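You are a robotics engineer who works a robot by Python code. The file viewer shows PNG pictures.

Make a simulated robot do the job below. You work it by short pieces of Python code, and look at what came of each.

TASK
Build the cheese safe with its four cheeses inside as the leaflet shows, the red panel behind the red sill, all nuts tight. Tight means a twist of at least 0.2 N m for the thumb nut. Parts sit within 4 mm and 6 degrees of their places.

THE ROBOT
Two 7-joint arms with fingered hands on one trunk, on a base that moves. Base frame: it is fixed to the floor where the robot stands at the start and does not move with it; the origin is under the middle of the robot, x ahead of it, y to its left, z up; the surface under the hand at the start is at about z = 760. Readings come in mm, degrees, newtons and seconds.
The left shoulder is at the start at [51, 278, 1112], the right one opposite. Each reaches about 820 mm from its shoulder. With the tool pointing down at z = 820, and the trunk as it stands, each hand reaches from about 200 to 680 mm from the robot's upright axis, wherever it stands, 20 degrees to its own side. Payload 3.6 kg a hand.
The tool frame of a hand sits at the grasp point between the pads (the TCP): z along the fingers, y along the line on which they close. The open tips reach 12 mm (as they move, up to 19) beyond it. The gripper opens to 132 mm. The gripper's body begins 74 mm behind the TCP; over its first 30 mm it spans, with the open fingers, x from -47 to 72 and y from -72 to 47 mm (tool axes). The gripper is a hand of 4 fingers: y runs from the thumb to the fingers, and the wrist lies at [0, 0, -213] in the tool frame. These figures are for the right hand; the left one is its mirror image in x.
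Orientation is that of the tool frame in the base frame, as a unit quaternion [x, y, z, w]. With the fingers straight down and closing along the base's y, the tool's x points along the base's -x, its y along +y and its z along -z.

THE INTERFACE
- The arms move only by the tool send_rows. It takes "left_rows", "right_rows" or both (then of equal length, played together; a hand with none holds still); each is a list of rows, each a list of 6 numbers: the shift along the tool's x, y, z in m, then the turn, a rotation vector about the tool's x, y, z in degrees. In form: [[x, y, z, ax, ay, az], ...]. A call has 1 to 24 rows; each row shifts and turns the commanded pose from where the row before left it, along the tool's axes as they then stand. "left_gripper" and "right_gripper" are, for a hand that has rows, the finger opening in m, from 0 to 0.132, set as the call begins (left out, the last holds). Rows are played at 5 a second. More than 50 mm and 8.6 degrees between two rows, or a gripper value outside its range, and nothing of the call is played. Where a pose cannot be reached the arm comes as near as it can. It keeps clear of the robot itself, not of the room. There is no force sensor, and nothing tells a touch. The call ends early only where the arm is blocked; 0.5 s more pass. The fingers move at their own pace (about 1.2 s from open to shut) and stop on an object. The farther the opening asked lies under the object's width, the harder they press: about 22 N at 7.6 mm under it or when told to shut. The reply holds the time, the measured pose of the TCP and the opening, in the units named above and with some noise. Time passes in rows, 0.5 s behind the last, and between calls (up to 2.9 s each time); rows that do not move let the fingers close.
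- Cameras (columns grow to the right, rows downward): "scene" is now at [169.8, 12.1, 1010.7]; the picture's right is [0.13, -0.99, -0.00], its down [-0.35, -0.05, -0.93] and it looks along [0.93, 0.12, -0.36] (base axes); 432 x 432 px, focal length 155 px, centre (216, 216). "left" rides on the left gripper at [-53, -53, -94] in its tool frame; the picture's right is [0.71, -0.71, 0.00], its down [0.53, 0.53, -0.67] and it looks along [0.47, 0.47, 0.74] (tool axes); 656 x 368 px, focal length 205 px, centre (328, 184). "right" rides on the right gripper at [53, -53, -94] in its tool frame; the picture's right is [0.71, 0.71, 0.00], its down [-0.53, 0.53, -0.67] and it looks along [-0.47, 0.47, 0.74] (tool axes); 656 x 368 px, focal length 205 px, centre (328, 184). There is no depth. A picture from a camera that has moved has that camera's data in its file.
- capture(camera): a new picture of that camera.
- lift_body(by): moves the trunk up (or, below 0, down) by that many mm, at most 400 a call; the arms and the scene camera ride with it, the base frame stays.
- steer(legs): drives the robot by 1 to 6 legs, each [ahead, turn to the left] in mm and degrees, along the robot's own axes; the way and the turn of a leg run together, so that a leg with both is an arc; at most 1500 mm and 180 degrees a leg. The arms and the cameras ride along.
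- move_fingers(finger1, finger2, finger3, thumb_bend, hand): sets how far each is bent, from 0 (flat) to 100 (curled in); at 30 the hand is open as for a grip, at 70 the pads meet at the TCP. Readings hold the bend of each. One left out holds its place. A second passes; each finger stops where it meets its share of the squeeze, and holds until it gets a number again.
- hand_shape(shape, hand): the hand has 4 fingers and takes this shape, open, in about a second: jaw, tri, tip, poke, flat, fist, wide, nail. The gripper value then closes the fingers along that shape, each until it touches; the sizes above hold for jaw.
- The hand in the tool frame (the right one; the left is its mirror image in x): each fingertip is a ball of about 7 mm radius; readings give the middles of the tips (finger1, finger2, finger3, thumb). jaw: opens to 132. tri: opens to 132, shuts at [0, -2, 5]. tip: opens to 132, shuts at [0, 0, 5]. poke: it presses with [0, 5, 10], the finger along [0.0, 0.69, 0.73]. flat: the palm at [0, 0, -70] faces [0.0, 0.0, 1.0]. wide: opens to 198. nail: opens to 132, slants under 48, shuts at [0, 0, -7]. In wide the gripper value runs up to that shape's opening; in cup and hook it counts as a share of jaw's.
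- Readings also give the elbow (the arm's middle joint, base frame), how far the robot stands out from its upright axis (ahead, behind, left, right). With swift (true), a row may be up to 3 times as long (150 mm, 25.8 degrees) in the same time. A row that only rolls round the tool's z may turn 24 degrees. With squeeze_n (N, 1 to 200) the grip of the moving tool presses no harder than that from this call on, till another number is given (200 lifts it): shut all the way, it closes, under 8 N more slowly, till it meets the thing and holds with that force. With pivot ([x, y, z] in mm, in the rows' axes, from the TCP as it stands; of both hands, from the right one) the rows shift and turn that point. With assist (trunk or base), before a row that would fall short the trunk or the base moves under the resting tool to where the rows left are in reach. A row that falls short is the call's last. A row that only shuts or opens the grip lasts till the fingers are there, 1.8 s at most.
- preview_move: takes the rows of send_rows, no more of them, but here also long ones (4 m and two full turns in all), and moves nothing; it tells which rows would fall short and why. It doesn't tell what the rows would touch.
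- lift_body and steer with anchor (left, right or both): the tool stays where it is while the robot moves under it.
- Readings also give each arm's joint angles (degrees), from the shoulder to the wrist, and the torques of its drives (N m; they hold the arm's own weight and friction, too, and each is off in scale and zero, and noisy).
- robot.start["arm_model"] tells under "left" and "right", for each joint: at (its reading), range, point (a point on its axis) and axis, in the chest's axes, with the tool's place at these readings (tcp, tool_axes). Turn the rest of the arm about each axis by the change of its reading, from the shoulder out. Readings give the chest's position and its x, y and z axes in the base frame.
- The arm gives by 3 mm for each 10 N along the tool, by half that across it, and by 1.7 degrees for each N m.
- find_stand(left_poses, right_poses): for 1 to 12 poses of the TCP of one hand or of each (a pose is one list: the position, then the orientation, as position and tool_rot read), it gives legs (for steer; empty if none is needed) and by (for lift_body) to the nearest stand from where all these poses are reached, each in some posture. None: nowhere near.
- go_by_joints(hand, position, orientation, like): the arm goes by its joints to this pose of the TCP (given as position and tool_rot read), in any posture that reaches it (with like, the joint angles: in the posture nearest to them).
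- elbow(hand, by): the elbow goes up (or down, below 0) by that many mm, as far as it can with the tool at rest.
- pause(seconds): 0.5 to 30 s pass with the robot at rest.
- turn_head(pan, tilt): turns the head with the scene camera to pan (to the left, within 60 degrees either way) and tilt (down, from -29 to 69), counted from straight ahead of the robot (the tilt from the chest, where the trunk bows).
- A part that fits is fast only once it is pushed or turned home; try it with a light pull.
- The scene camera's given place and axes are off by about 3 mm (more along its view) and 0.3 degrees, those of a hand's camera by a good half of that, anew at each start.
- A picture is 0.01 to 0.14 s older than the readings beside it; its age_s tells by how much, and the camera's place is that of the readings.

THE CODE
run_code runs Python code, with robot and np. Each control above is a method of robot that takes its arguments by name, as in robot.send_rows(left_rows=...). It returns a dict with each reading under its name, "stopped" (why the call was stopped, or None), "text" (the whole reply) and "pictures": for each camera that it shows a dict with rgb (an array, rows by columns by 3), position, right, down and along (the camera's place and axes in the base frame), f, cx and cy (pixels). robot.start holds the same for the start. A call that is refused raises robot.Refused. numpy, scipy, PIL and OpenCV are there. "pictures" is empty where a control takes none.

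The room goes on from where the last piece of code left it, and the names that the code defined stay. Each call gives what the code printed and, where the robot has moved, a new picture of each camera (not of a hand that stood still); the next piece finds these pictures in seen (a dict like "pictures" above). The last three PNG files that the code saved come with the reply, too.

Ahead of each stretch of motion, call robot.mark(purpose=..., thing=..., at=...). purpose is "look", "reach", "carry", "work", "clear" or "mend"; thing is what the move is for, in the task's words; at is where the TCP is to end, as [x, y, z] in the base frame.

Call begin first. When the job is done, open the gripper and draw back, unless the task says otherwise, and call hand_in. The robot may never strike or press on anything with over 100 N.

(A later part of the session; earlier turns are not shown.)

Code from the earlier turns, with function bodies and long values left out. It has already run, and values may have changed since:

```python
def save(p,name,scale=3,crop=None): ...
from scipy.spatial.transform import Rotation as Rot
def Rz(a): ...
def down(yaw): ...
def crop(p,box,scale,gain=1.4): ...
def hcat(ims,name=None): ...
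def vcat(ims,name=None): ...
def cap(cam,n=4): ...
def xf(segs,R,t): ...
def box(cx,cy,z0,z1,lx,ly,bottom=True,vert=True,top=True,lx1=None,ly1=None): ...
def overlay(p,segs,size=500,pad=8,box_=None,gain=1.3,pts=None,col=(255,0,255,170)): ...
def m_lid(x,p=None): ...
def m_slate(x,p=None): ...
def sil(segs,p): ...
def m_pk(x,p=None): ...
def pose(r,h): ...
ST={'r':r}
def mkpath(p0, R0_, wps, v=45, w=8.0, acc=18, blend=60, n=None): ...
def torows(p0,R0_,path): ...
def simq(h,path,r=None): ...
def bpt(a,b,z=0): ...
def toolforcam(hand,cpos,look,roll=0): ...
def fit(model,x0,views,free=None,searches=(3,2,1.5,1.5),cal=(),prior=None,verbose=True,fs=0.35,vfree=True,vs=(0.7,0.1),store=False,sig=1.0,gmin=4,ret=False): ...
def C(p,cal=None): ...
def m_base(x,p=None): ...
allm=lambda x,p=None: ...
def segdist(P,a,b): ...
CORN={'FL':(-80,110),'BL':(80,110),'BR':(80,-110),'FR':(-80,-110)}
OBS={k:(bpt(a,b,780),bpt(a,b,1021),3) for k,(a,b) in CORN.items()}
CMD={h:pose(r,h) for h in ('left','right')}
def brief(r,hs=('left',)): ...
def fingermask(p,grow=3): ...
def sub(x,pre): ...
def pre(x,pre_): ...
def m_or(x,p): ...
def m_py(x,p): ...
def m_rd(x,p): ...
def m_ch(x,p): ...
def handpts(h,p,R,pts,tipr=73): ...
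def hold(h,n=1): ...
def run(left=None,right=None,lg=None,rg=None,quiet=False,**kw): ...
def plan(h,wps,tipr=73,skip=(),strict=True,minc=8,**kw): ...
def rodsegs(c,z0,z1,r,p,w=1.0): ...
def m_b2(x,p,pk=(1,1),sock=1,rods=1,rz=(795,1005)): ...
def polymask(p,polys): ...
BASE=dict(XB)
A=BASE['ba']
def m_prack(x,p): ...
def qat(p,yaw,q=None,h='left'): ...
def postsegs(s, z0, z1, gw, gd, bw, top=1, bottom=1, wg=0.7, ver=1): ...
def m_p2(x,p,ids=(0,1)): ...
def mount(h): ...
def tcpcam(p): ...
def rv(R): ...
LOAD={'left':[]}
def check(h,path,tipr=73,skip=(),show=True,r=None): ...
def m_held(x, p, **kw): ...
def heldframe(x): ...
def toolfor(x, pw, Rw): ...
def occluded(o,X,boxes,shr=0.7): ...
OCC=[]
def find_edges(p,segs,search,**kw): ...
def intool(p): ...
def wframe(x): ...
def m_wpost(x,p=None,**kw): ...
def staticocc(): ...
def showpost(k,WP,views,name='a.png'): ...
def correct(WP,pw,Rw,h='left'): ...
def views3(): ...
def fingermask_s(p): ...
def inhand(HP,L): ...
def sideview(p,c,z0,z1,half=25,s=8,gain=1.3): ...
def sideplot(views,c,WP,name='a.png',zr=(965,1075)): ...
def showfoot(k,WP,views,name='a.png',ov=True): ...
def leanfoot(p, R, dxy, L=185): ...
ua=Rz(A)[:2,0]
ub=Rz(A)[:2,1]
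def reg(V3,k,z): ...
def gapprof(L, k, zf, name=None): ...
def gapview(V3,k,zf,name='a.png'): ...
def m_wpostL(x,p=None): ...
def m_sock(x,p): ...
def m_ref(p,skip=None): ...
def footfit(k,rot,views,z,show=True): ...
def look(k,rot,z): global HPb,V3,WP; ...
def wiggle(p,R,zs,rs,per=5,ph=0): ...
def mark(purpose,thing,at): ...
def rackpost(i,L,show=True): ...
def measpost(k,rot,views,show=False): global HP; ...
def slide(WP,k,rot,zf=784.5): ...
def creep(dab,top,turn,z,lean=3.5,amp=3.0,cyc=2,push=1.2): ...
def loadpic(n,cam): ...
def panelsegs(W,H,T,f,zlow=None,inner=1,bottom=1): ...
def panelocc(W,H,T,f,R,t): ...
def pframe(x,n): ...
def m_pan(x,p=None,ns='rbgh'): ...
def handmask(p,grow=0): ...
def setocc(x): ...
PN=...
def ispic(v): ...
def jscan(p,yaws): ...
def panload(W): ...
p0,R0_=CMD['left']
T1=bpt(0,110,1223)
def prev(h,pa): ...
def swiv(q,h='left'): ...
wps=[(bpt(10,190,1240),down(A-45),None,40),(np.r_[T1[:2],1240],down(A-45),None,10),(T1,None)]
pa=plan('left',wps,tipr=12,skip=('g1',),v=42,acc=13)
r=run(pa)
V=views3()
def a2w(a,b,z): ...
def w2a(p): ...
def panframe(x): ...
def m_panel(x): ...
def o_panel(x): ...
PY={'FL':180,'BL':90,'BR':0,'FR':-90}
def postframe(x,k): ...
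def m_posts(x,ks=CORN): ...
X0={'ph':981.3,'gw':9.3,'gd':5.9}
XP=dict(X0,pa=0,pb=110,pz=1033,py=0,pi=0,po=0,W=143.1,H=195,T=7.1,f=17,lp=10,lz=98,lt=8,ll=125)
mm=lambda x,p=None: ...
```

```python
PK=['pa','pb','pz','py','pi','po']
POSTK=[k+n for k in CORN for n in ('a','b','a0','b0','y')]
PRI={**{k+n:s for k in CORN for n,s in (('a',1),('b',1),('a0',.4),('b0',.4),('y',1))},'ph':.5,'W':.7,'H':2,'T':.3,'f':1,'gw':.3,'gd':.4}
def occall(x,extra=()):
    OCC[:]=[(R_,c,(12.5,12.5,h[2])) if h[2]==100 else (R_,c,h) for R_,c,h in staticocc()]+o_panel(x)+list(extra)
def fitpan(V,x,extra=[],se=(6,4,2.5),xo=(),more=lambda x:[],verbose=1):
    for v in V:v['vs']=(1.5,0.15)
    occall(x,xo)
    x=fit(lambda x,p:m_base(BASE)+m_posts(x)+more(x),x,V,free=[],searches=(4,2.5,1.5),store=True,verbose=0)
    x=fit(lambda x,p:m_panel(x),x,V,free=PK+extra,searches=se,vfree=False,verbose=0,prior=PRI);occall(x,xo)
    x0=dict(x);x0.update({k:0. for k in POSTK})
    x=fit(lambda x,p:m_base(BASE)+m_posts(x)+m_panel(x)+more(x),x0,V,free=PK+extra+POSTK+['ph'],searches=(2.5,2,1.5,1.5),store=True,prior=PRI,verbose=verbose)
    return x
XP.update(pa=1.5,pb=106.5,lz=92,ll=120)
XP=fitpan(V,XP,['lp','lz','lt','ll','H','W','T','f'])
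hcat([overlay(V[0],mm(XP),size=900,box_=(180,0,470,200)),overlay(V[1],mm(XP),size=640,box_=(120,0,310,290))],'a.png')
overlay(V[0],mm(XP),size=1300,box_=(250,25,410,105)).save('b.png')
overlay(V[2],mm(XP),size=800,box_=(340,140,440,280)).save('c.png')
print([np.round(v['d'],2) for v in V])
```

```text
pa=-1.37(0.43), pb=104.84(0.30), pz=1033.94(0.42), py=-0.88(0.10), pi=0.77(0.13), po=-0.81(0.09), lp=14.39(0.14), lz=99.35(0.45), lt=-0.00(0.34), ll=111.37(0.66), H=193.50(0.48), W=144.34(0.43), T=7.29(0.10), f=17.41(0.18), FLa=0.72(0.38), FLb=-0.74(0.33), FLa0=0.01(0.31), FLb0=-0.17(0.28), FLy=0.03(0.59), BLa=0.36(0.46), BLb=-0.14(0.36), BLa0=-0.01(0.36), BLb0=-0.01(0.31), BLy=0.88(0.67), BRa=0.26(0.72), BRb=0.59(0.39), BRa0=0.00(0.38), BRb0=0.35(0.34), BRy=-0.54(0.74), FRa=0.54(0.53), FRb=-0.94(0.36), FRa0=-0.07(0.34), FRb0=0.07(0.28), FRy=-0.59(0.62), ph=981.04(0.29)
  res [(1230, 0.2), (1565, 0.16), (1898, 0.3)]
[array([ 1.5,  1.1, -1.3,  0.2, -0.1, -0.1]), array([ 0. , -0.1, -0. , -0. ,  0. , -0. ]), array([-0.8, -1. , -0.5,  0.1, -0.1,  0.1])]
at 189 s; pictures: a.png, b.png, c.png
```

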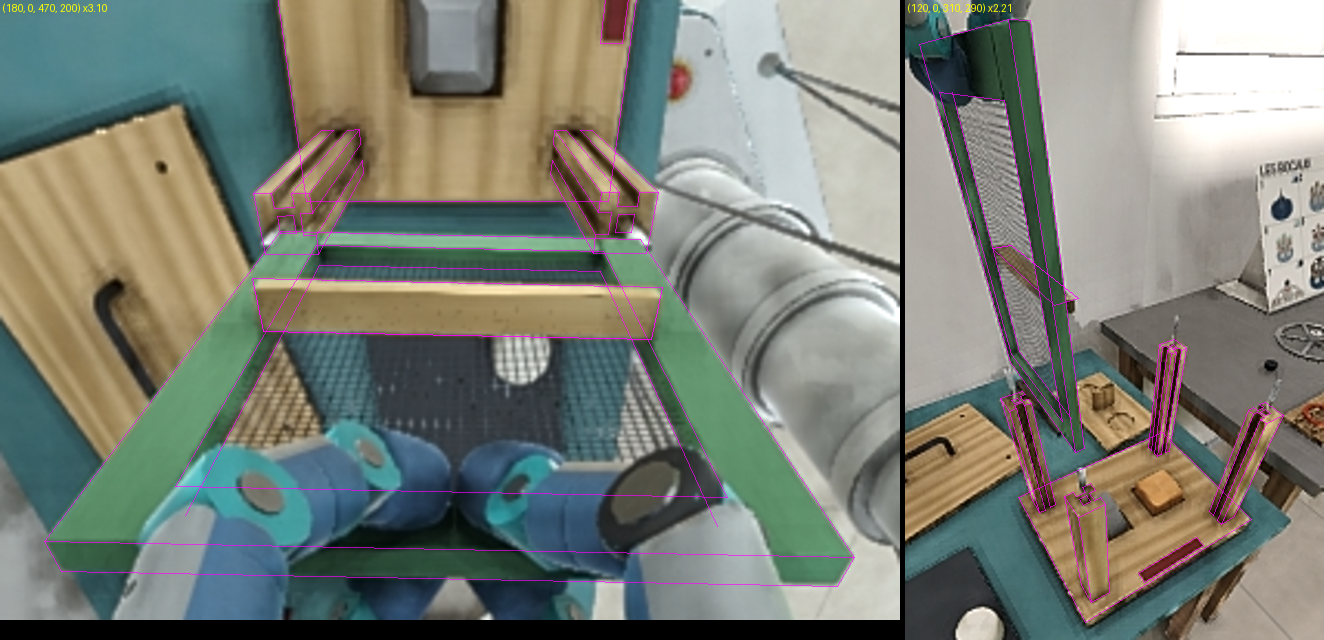

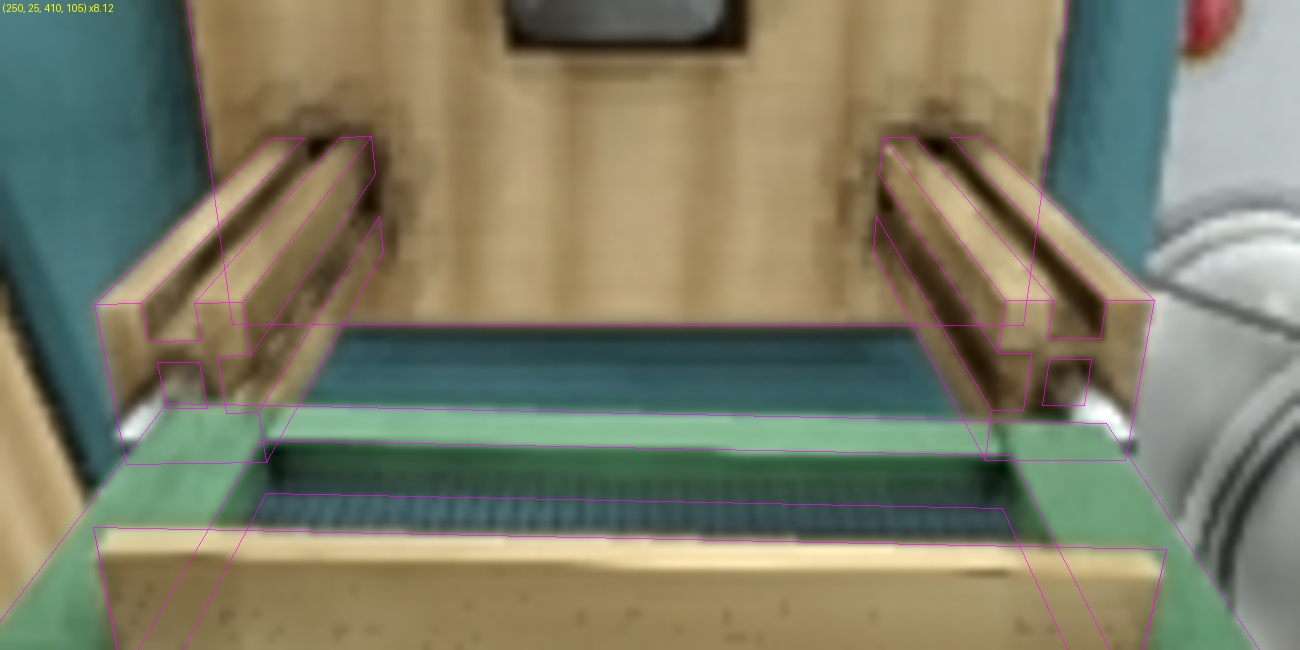

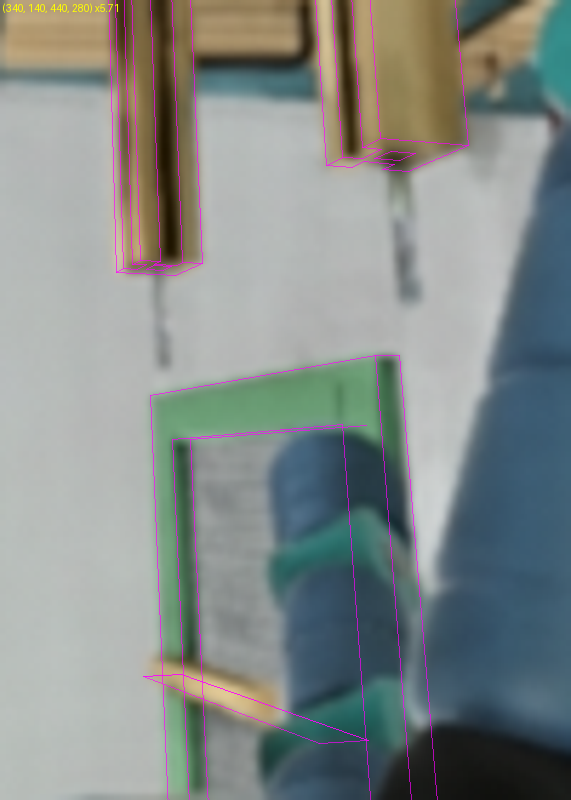

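```python
def slot(x,k1,k2):
    # k1->k2 along the panel's local +x
    p1=np.array(CORN[k1],float)+[x[k1+'a'],x[k1+'b']];p2=np.array(CORN[k2],float)+[x[k2+'a'],x[k2+'b']]
    return (p1+p2)/2,np.degrees(np.arctan2(*(p2-p1)[::-1]))
def toolto(x,ab,z,yaw,g=1.0,gr=1.0,pi=0,po=0):
    R,t_=panframe(x);y=dict(x);dy=(yaw-x['py']+180)%360-180
    y.update(pa=x['pa']+g*(ab[0]-x['pa']),pb=x['pb']+g*(ab[1]-x['pb']),pz=z,py=x['py']+gr*dy,pi=x['pi']+gr*(pi-x['pi']),po=x['po']+gr*(po-x['po']))
    R2,t2=panframe(y);dR=R2@R.T;pc,Rc=CMD['left'];return t2+dR@(pc-t_),dR@Rc
XP.update(lt=7,lp=11.5,lz=101)
ab,yw=slot(XP,'FL','BL');print(ab,yw)
pA,RA=toolto(XP,ab,1026,yw);pB,RB=toolto(XP,ab,987,yw)
print(pA-CMD['left'][0],rv(RA@CMD['left'][1].T))
mark('carry','green side panel',pB)
run(mkpath(*CMD['left'],[(pA,RA,8,4),(pB,RB,14)],acc=8))
V=views3()
XP.update(pa=ab[0],pb=ab[1],pz=987,py=yw,pi=0,po=0)
XP=fitpan(V,XP,['lp','lz','ll','H','W','T','f'],se=(4,2.5))
print(slot(XP,'FL','BL'))
hcat([overlay(V[0],mm(XP),size=900,box_=(180,0,470,200)),overlay(V[1],mm(XP),size=640,box_=(120,40,310,290))],'a.png')
vcat([overlay(V[0],mm(XP),size=1200,box_=(250,45,410,105)),crop(V[0],(250,45,410,105),7.5)]).save('b.png')
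hcat([overlay(V[2],mm(XP),size=800,box_=(340,140,440,280)),overlay(V[1],mm(XP),size=800,box_=(150,150,230,250))],'c.png')
```

```text
[  0.5 109.6] 0.21549467396216937
[-1.3  1.7 -7.9] [ 1.  -0.5  1.1]
t=190.3 left pos [ 562.1 -225.5 1175. ] yaw -24.96 err [-0.7 -0.3 -1.1] [-0.28, 0.06, 0.14] gap 12.2 stopped None
   q [72.4, 58.1, -58.2, 130.0, -86.2, 97.5, 9.3] elbow [695.2, 24.8, 1354.8] chest [180.5, -173.9, 1344.3] tq [11.89, 3.39, 6.59, 0.22, -0.22, 0.12, 0.07]
pa=0.14(0.39), pb=112.16(0.28), pz=989.49(0.43), py=0.25(0.10), pi=-0.08(0.13), po=-0.08(0.10), lp=14.31(0.15), lz=98.97(0.47), ll=112.40(0.65), H=192.81(0.51), W=143.60(0.41), T=7.30(0.12), f=17.08(0.17), FLa=0.54(0.38), FLb=-0.62(0.32), FLa0=0.06(0.30), FLb0=-0.16(0.26), FLy=0.19(0.54), BLa=0.58(0.46), BLb=0.21(0.35), BLa0=-0.09(0.36), BLb0=0.04(0.30), BLy=0.85(0.61), BRa=0.25(0.72), BRb=0.62(0.39), BRa0=0.02(0.38), BRb0=0.33(0.33), BRy=-0.63(0.74), FRa=0.54(0.53), FRb=-0.95(0.35), FRa0=-0.11(0.34), FRb0=0.04(0.28), FRy=-0.89(0.62), ph=981.01(0.29)
  res [(1165, 0.21), (1398, 0.17), (2006, 0.3)]
(array([  0.6, 109.8]), np.float64(0.30015350804308183))
at 190 s; pictures: scene, left, a.png, b.png, c.png
```

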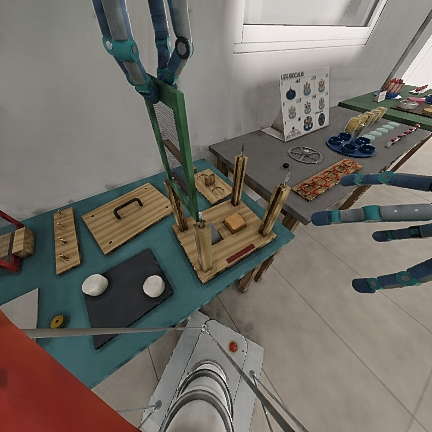

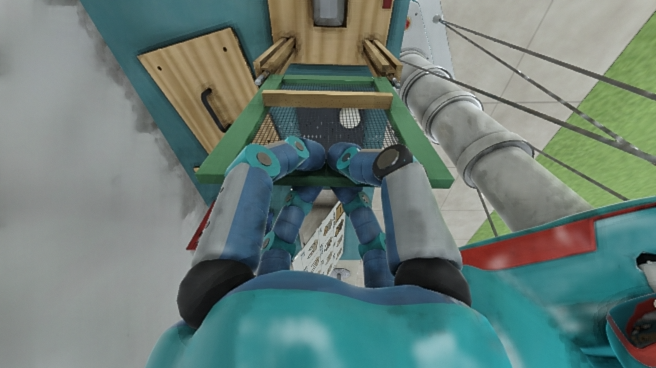

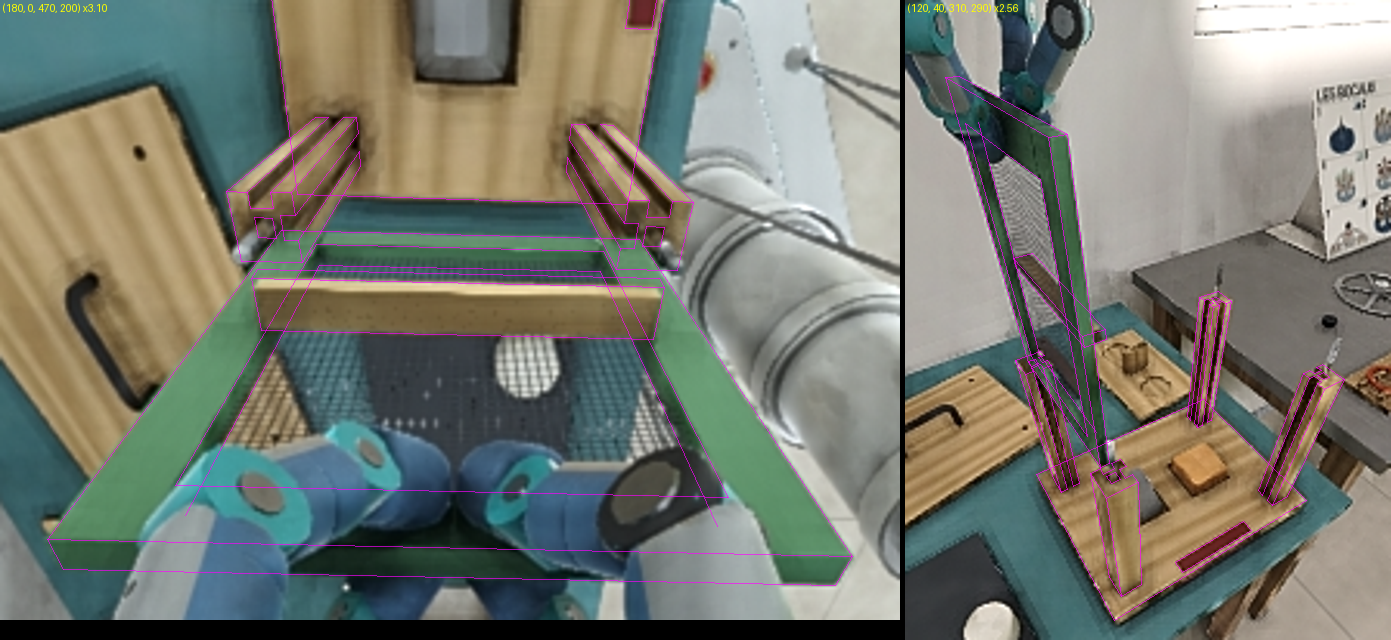

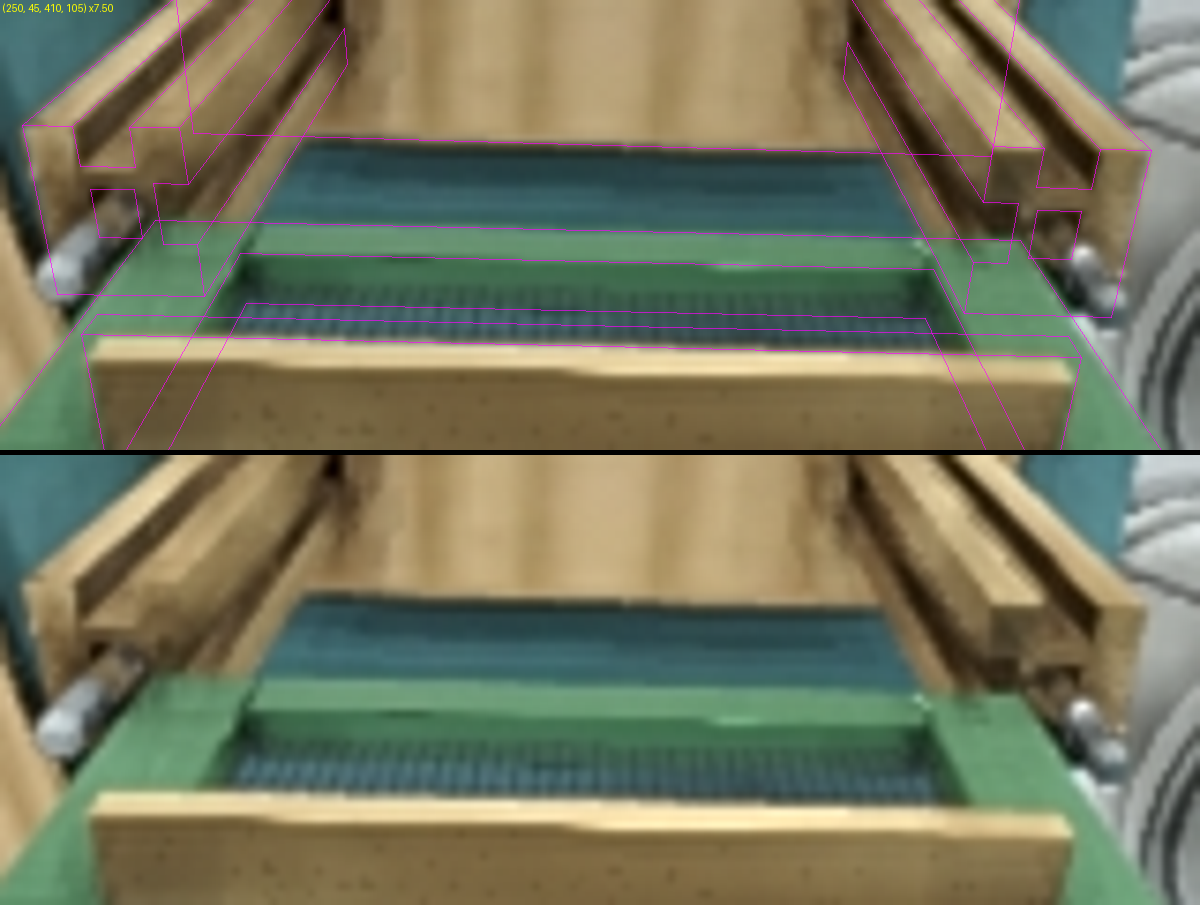

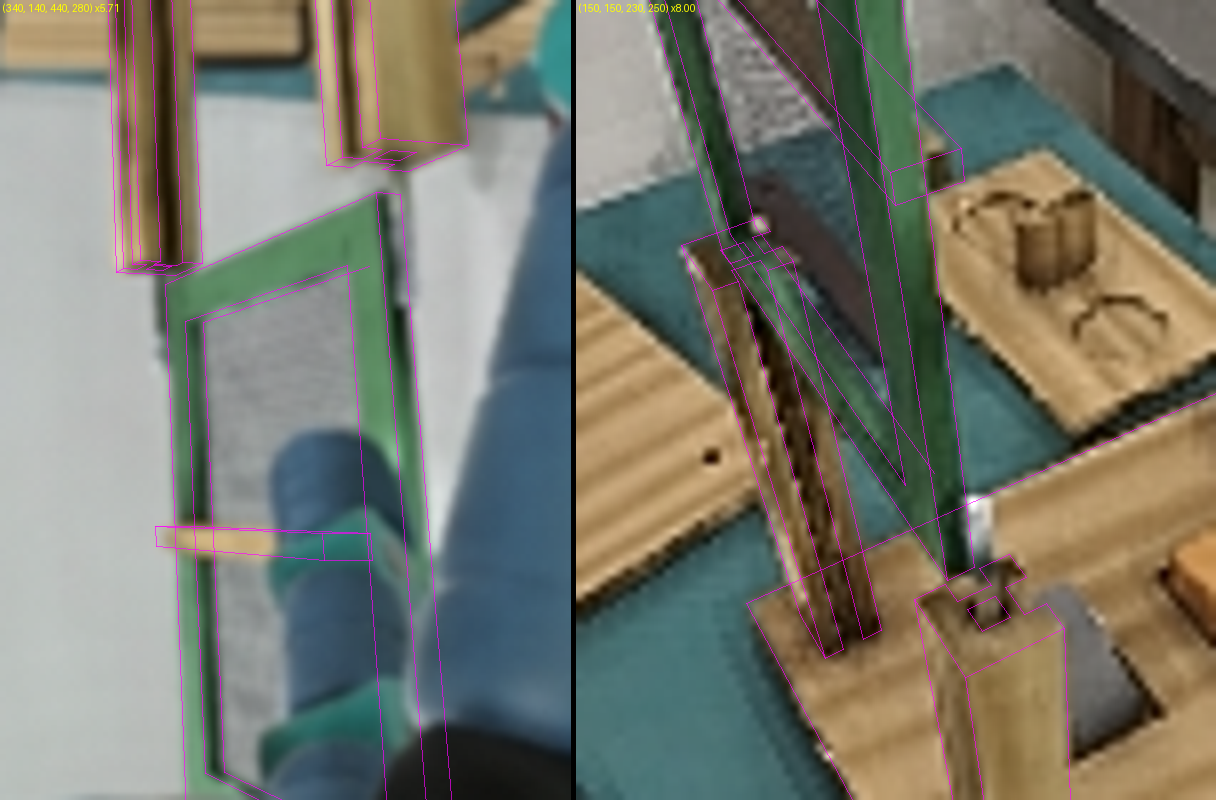

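```python
XP.update(lt=7,lp=11.5,lz=100.5,ll=112,H=193,W=143.6,T=7.2,f=17.1)
ab,yw=slot(XP,'FL','BL')
pA,RA=toolto(XP,ab,XP['pz']-4.5,yw,g=0.9,gr=0)
run(mkpath(*CMD['left'],[(pA,RA,4)],acc=4))
V=views3()
XP.update(pa=ab[0],pb=ab[1],pz=XP['pz']-4.5)
XP=fitpan(V,XP,['lz','lp','H'],se=(3,2.5))
print(slot(XP,'FL','BL'))
vcat([overlay(V[0],mm(XP),size=1200,box_=(250,45,410,105)),crop(V[0],(250,45,410,105),7.5)]).save('b.png')
hcat([overlay(V[2],mm(XP),size=800,box_=(340,140,440,280)),overlay(V[1],mm(XP),size=800,box_=(150,150,230,250))],'c.png')
```

```text
t=191.4 left pos [ 562.5 -228.3 1171.4] yaw -24.96 err [-1.4 -1.2 -0.2] [-0.14, 0.15, 0.14] gap 12.2 stopped None
   q [72.0, 57.5, -58.7, 129.5, -87.1, 97.2, 9.1] elbow [694.8, 21.8, 1353.3] chest [180.5, -173.8, 1344.3] tq [11.1, 3.47, 6.57, 0.95, -0.27, 0.03, 0.05]
pa=-0.47(0.39), pb=109.16(0.28), pz=984.94(0.42), py=0.22(0.10), pi=-0.02(0.13), po=-0.05(0.09), lz=98.90(0.44), lp=9.28(0.15), H=192.64(0.48), FLa=0.64(0.38), FLb=-0.51(0.33), FLa0=0.02(0.30), FLb0=-0.20(0.27), FLy=0.14(0.56), BLa=0.44(0.42), BLb=0.27(0.35), BLa0=-0.07(0.35), BLb0=-0.09(0.30), BLy=0.78(0.63), BRa=0.19(0.73), BRb=0.67(0.39), BRa0=0.01(0.38), BRb0=0.31(0.33), BRy=-0.56(0.73), FRa=0.58(0.53), FRb=-1.01(0.35), FRa0=-0.09(0.34), FRb0=0.03(0.28), FRy=-0.85(0.62), ph=980.96(0.29)
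  res [(1179, 0.22), (1363, 0.18), (2031, 0.3)]
(array([  0.5, 109.9]), np.float64(0.2799347225913572))
at 191 s; pictures: scene, left, b.png, c.png
```

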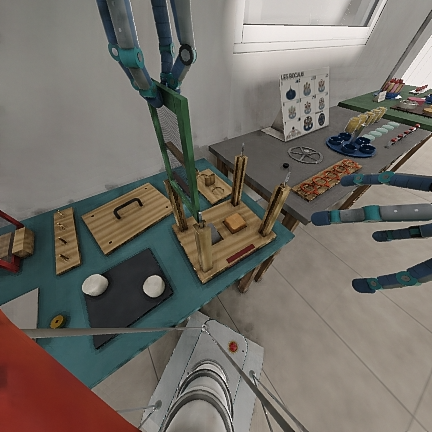

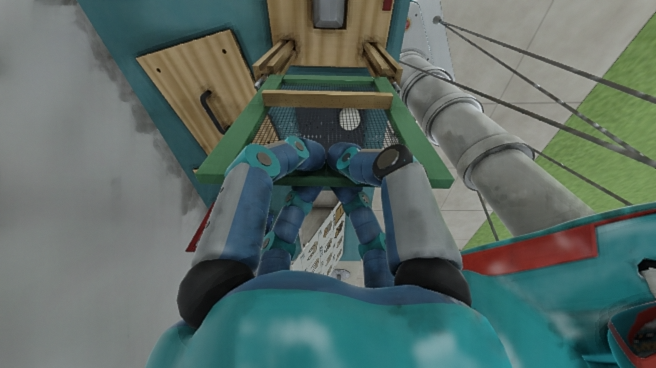

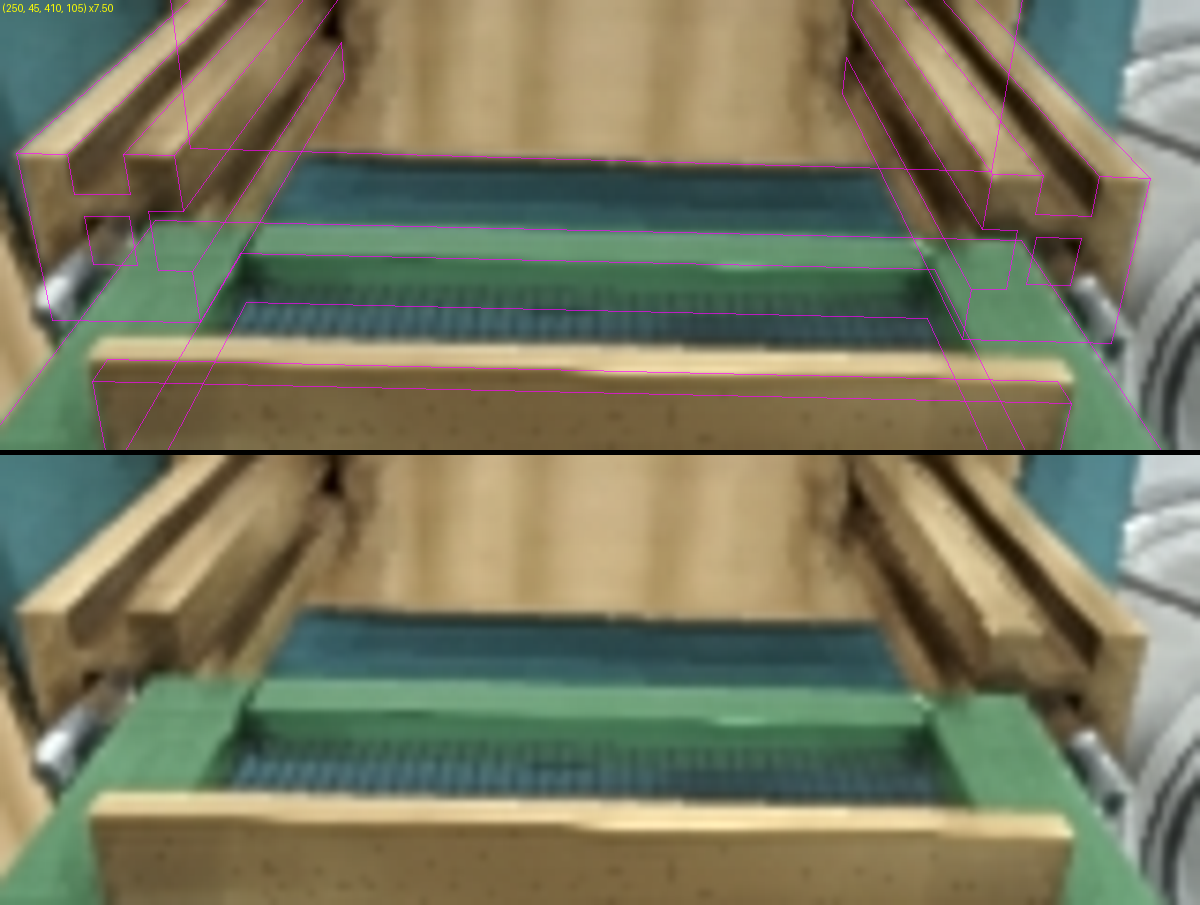

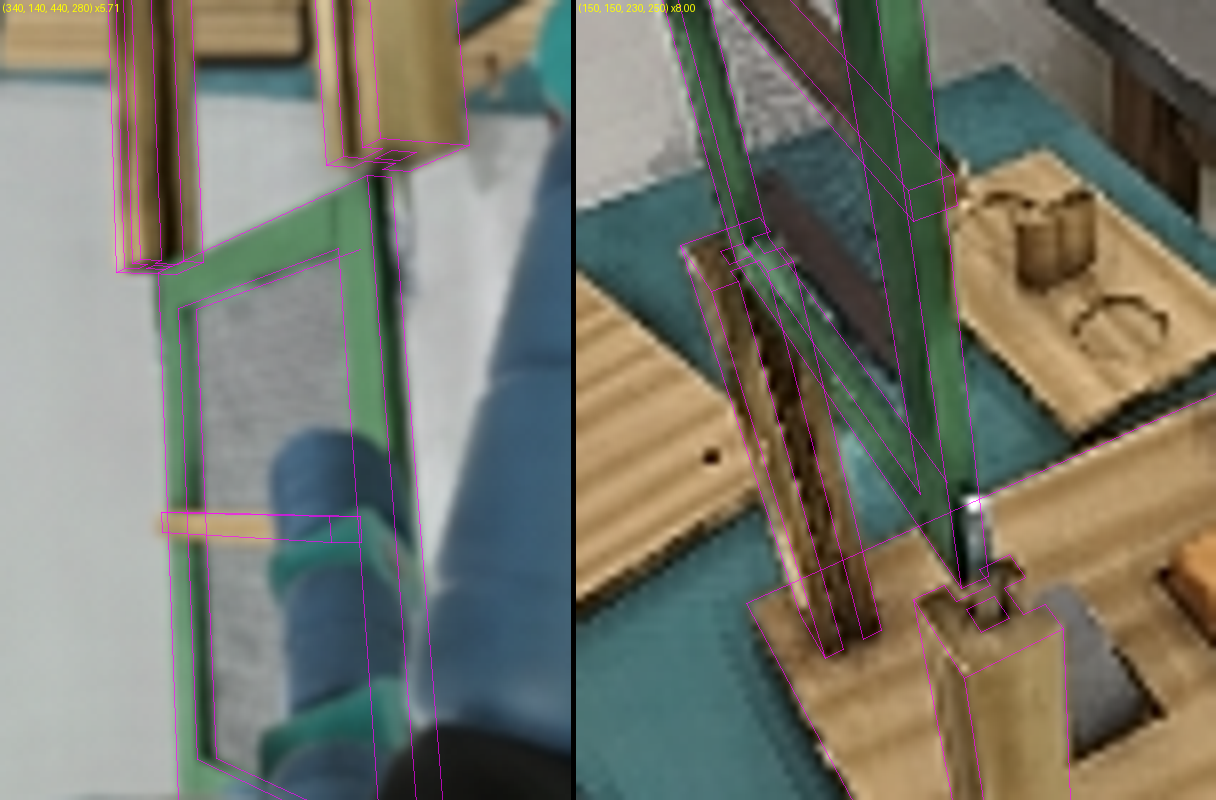

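```python
XP.update(lp=11.8,lz=99,H=192.7)
ab,yw=slot(XP,'FL','BL')
pA,RA=toolto(XP,ab,XP['pz']-1.5,yw,g=0.65,gr=0)
pB=pA-[0,0,6.5]
mark('carry','green side panel',pB-[0,0,190])
run([(pA,RA),(pA-[0,0,2],RA),(pA-[0,0,4],RA),(pB,RA)])
V=views3()
XP.update(pa=ab[0],pb=ab[1],pz=XP['pz']-8)
XP=fitpan(V,XP,[],se=(4,2.5))
print(slot(XP,'FL','BL'),ST['r']['left_fingertips'])
vcat([overlay(V[0],mm(XP),size=1200,box_=(250,45,410,105)),crop(V[0],(250,45,410,105),7.5)]).save('b.png')
hcat([overlay(V[2],mm(XP),size=800,box_=(340,140,440,280)),overlay(V[1],mm(XP),size=800,box_=(150,150,230,250))],'c.png')
```

```text
t=192.7 left pos [ 563.  -226.9 1164.6] yaw -24.96 err [-1.3 -0.4  1. ] [-0.28, 0.06, 0.14] gap 12.2 stopped None
   q [71.2, 57.6, -59.2, 129.7, -88.2, 96.8, 8.8] elbow [699.9, 22.3, 1349.3] chest [180.5, -173.9, 1344.3] tq [11.42, 3.7, 6.62, 0.81, -0.19, 0.06, 0.04]
pa=0.92(0.38), pb=109.33(0.26), pz=978.38(0.36), py=0.16(0.10), pi=-0.13(0.13), po=-0.22(0.08), FLa=0.54(0.38), FLb=-0.53(0.32), FLa0=0.07(0.30), FLb0=-0.20(0.26), FLy=0.22(0.56), BLa=0.51(0.43), BLb=0.09(0.34), BLa0=-0.06(0.35), BLb0=-0.05(0.30), BLy=0.89(0.61), BRa=0.14(0.72), BRb=0.59(0.39), BRa0=0.01(0.38), BRb0=0.33(0.33), BRy=-0.58(0.73), FRa=0.51(0.53), FRb=-1.04(0.36), FRa0=-0.09(0.34), FRb0=0.03(0.28), FRy=-0.78(0.62), ph=981.04(0.29)
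  res [(1272, 0.23), (1363, 0.18), (2033, 0.3)]
(array([  0.5, 109.8]), np.float64(0.22482335228625897)) [[-12.0, 0.3, 3.9], [-0.5, 11.1, 4.2], [11.8, 0.0, 4.3], [-0.2, -9.7, 3.6]]
at 193 s; pictures: scene, left, b.png, c.png
```

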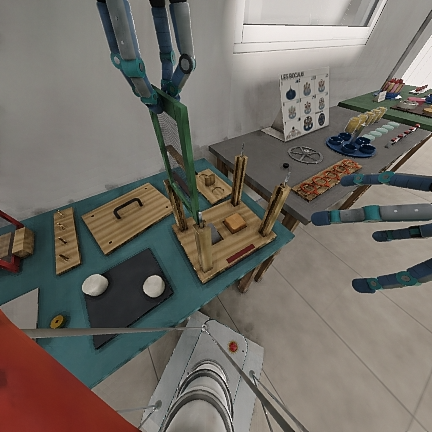

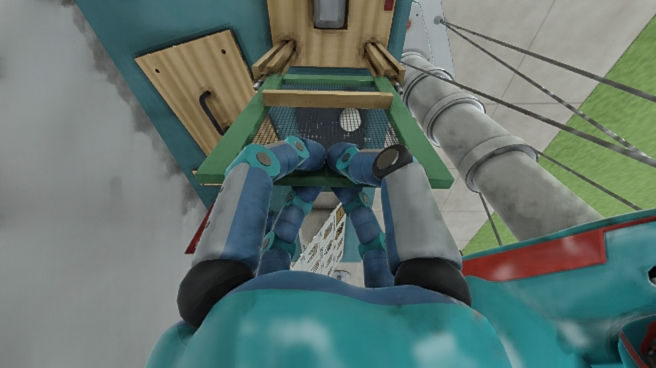

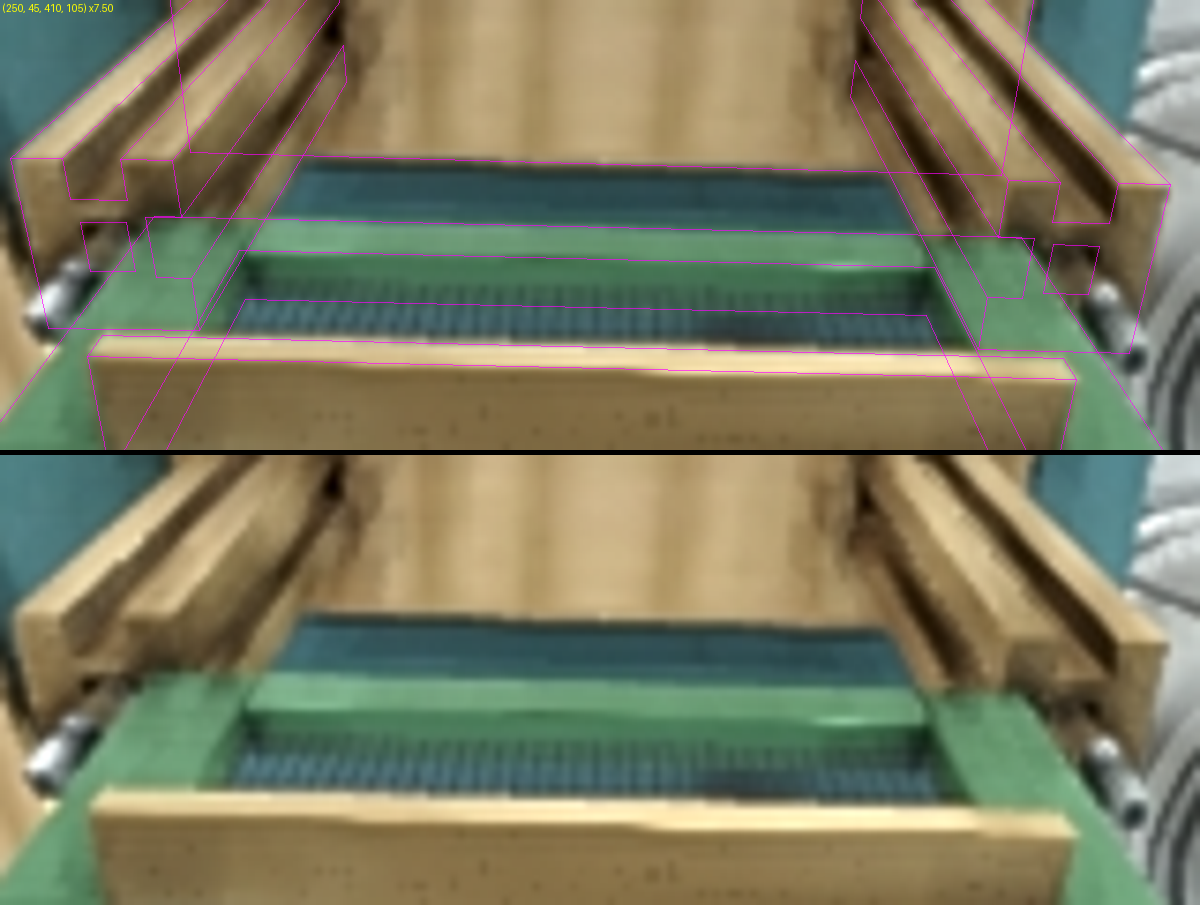

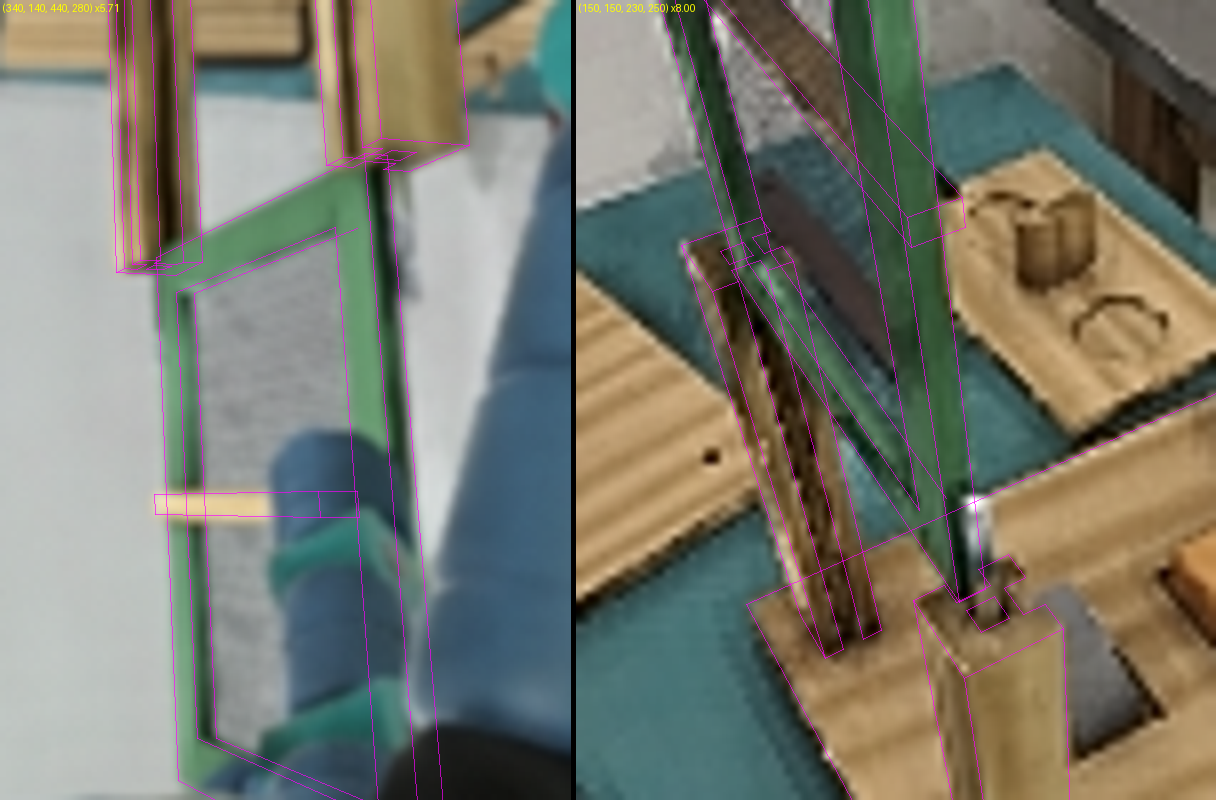

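```python
def slide(dz1,total,v=22):
    p0,R0_=CMD['left'];e0=pose(ST['r'],'left')[0][2]-p0[2]
    r=run(mkpath(p0,R0_,[(p0-[0,0,dz1],None,4)],acc=4))
    e=pose(r,'left')[0][2]-CMD['left'][0][2];return e0,e
p0,R0_=CMD['left'];zb=XP['pz']
print(slide(10,0))
L=cap('left');L['mask']=fingermask(L)
d=np.abs(L['rgb']-V[0]['rgb'])[85:112,255:400].mean();print('ledge picture change',d)
if d<8 and abs(pose(ST['r'],'left')[0][2]-CMD['left'][0][2])<2.2:
    pe=p0-[0,0,zb-788.0]
    run(mkpath(*CMD['left'],[(pe+[0,0,14],None,22,0),(pe,None,6)],acc=8))
    V=views3();XP.update(pz=788)
    XP=fitpan(V,XP,[],se=(4,2.5))
    hcat([overlay(V[2],mm(XP),size=700,box_=(230,0,450,220)),overlay(V[1],mm(XP),size=700,box_=(150,130,310,290))],'c.png')
```

```text
t=194.0 left pos [ 563.6 -228.4 1153.3] yaw -25.07 err [-0.7 -1.9 -0.3] [-0.14, 0.15, 0.03] gap 12.1 stopped None
   q [70.1, 57.2, -60.1, 129.6, -89.9, 96.1, 8.7] elbow [696.8, 21.9, 1340.2] chest [180.5, -173.9, 1344.3] tq [11.79, 4.47, 6.95, 0.67, -0.13, 0.1, 0.0]
(np.float64(0.9896171031164158), np.float64(-0.3103828968835387))
ledge picture change 5.5354404
t=197.1 left pos [ 563.3 -228.7  972.8] yaw -25.07 err [-1.  -2.2 -0.4] [-0.17, 0.04, 0.03] gap 12.2 stopped None
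   q [52.8, 49.6, -74.9, 119.5, -117.3, 83.1, 3.4] elbow [673.5, 31.3, 1240.4] chest [180.5, -173.9, 1344.3] tq [10.67, 3.94, 6.2, 2.97, -0.25, 0.16, 0.06]
pa=0.15(0.42), pb=109.37(0.27), pz=787.94(0.37), py=0.07(0.15), pi=0.38(0.21), po=-0.06(0.11), FLa=0.32(0.46), FLb=-0.54(0.36), FLa0=0.10(0.29), FLb0=-0.18(0.26), FLy=0.40(0.45), BLa=0.63(0.71), BLb=-0.05(0.53), BLa0=0.03(0.35), BLb0=-0.07(0.31), BLy=0.68(0.45), BRa=0.08(0.74), BRb=0.56(0.40), BRa0=-0.01(0.38), BRb0=0.26(0.33), BRy=-0.57(0.72), FRa=0.42(0.55), FRb=-0.90(0.38), FRa0=-0.12(0.34), FRb0=0.08(0.27), FRy=-0.87(0.61), ph=980.94(0.30)
  res [(1167, 0.25), (994, 0.2), (1936, 0.32)]
at 197 s; pictures: scene, left, c.png
```

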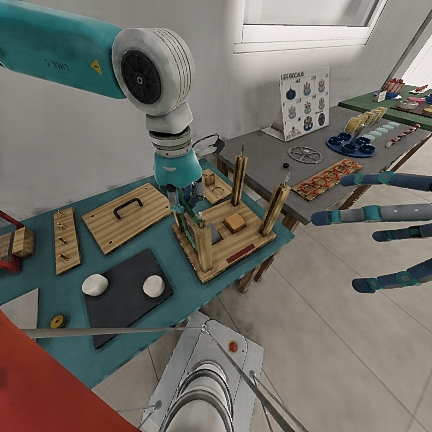

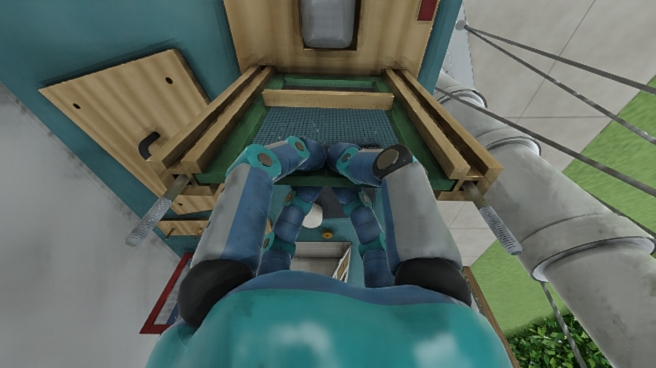

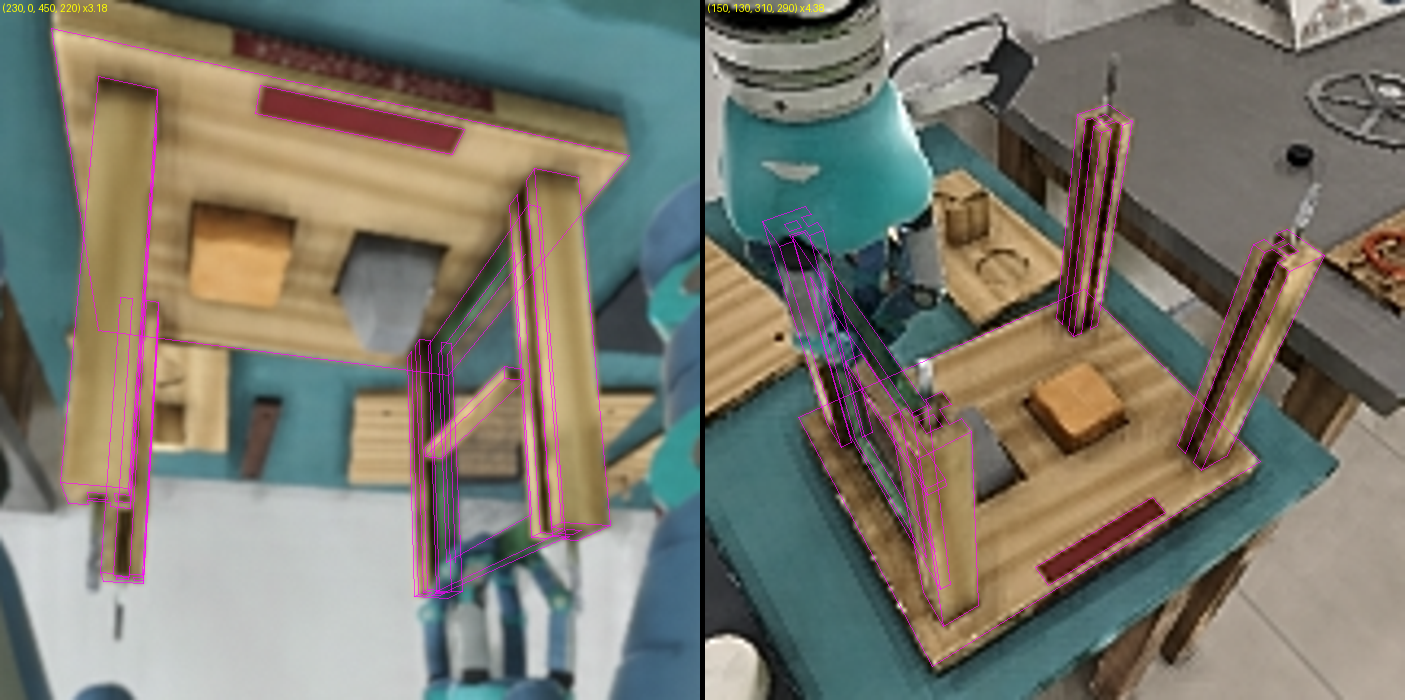

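```python
p0,R0_=CMD['left']
run([(p0-[0,0,2],R0_)],quiet=True)
mark('clear','green side panel',np.r_[p0[:2],1060])
run([CMD['left']],lg=50,quiet=True)
LOAD['left']=[]
OBS['g1']=(bpt(-70,110,976),bpt(70,110,976),5)
p0,R0_=CMD['left'];y0=-25.1;yaw=156.6;dy=yaw-y0
G=np.array([PN['xh'],PN['yh'],990.])
wps=[(np.r_[p0[:2],1075],down(y0),30,35),([700,40,1075],(down(y0+dy*.45),dy*.45),None,150),(np.r_[G[:2]+[12,-50],1055],(down(yaw),dy*.55),None,50),(G,None)]
pa=plan('left',wps,tipr=32,skip=('g1',),strict=False)
print([np.round(p) for p,_ in pa[:6]])
```

```text
left 30 rows; ik err 0.2 end q [  20.8   95.2 -145.7   53.7   46.1   53.9  -16.9] elbow [ 572.2  275.6 1355.9] near {'postFL': (36, 'finger', 0), 'postBL': (35, 'tip', 0), 'g2': (22, 'tip', 29)}
[array([ 564., -226.,  980.]), array([ 564., -226., 1006.]), array([ 564., -226., 1036.]), array([ 568., -220., 1065.]), array([ 575., -205., 1074.]), array([ 588., -180., 1075.])]
at 199 s; pictures: scene, left
```

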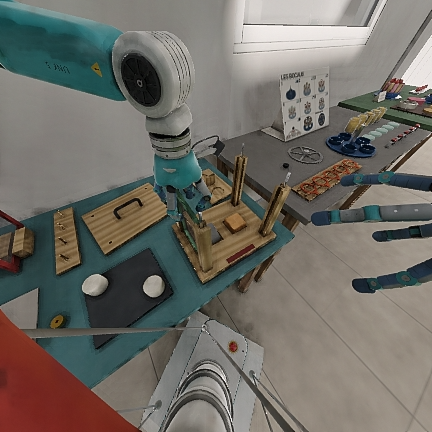

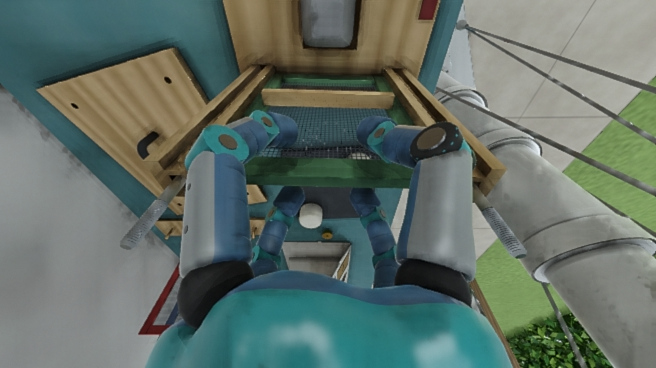

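```python
mark('reach','green side panel',G)
r=run(pa);print(swiv(np.array(r['left_joint angles'])))
LH=cap('left');LH['mask']=fingermask(LH,4)
PN2=dict(PN);setocc(PN);del OCC[8:12]
x=fit(lambda x,p:m_pan(x,p,'rbh'),PN,[LH],free=['xh','yh','ah','z'],searches=(6,4,2,1.5),vfree=False,prior={'z':1,'ah':.5})
overlay(LH,m_pan(x,None,'h'),size=1300,box_=(90,0,560,240),gain=1.7).save('a.png')
print(tcpcam(LH)[0])
```

```text
t=206.7 left pos [615.9 513.7 989.8] yaw -203.43 err [-5.  -2.7 -0.2] [-0.2, 0.16, -0.03] gap 51.0 stopped None
   q [17.0, 96.9, -139.4, 55.2, 43.0, 52.7, -16.8] elbow [565.6, 281.0, 1366.5] chest [180.0, -174.6, 1345.3] tq [-0.86, 15.47, -0.76, -2.17, -0.3, -0.07, 0.03]
(124, array([ 567.,  280., 1362.]), 559)
xh=620.79(0.27), yh=516.05(0.16), ah=21.42(0.29), z=962.20(0.18)
  res [(384, 0.27)]
[616.8 514.1 989.4]
at 207 s; pictures: scene, left, a.png
```

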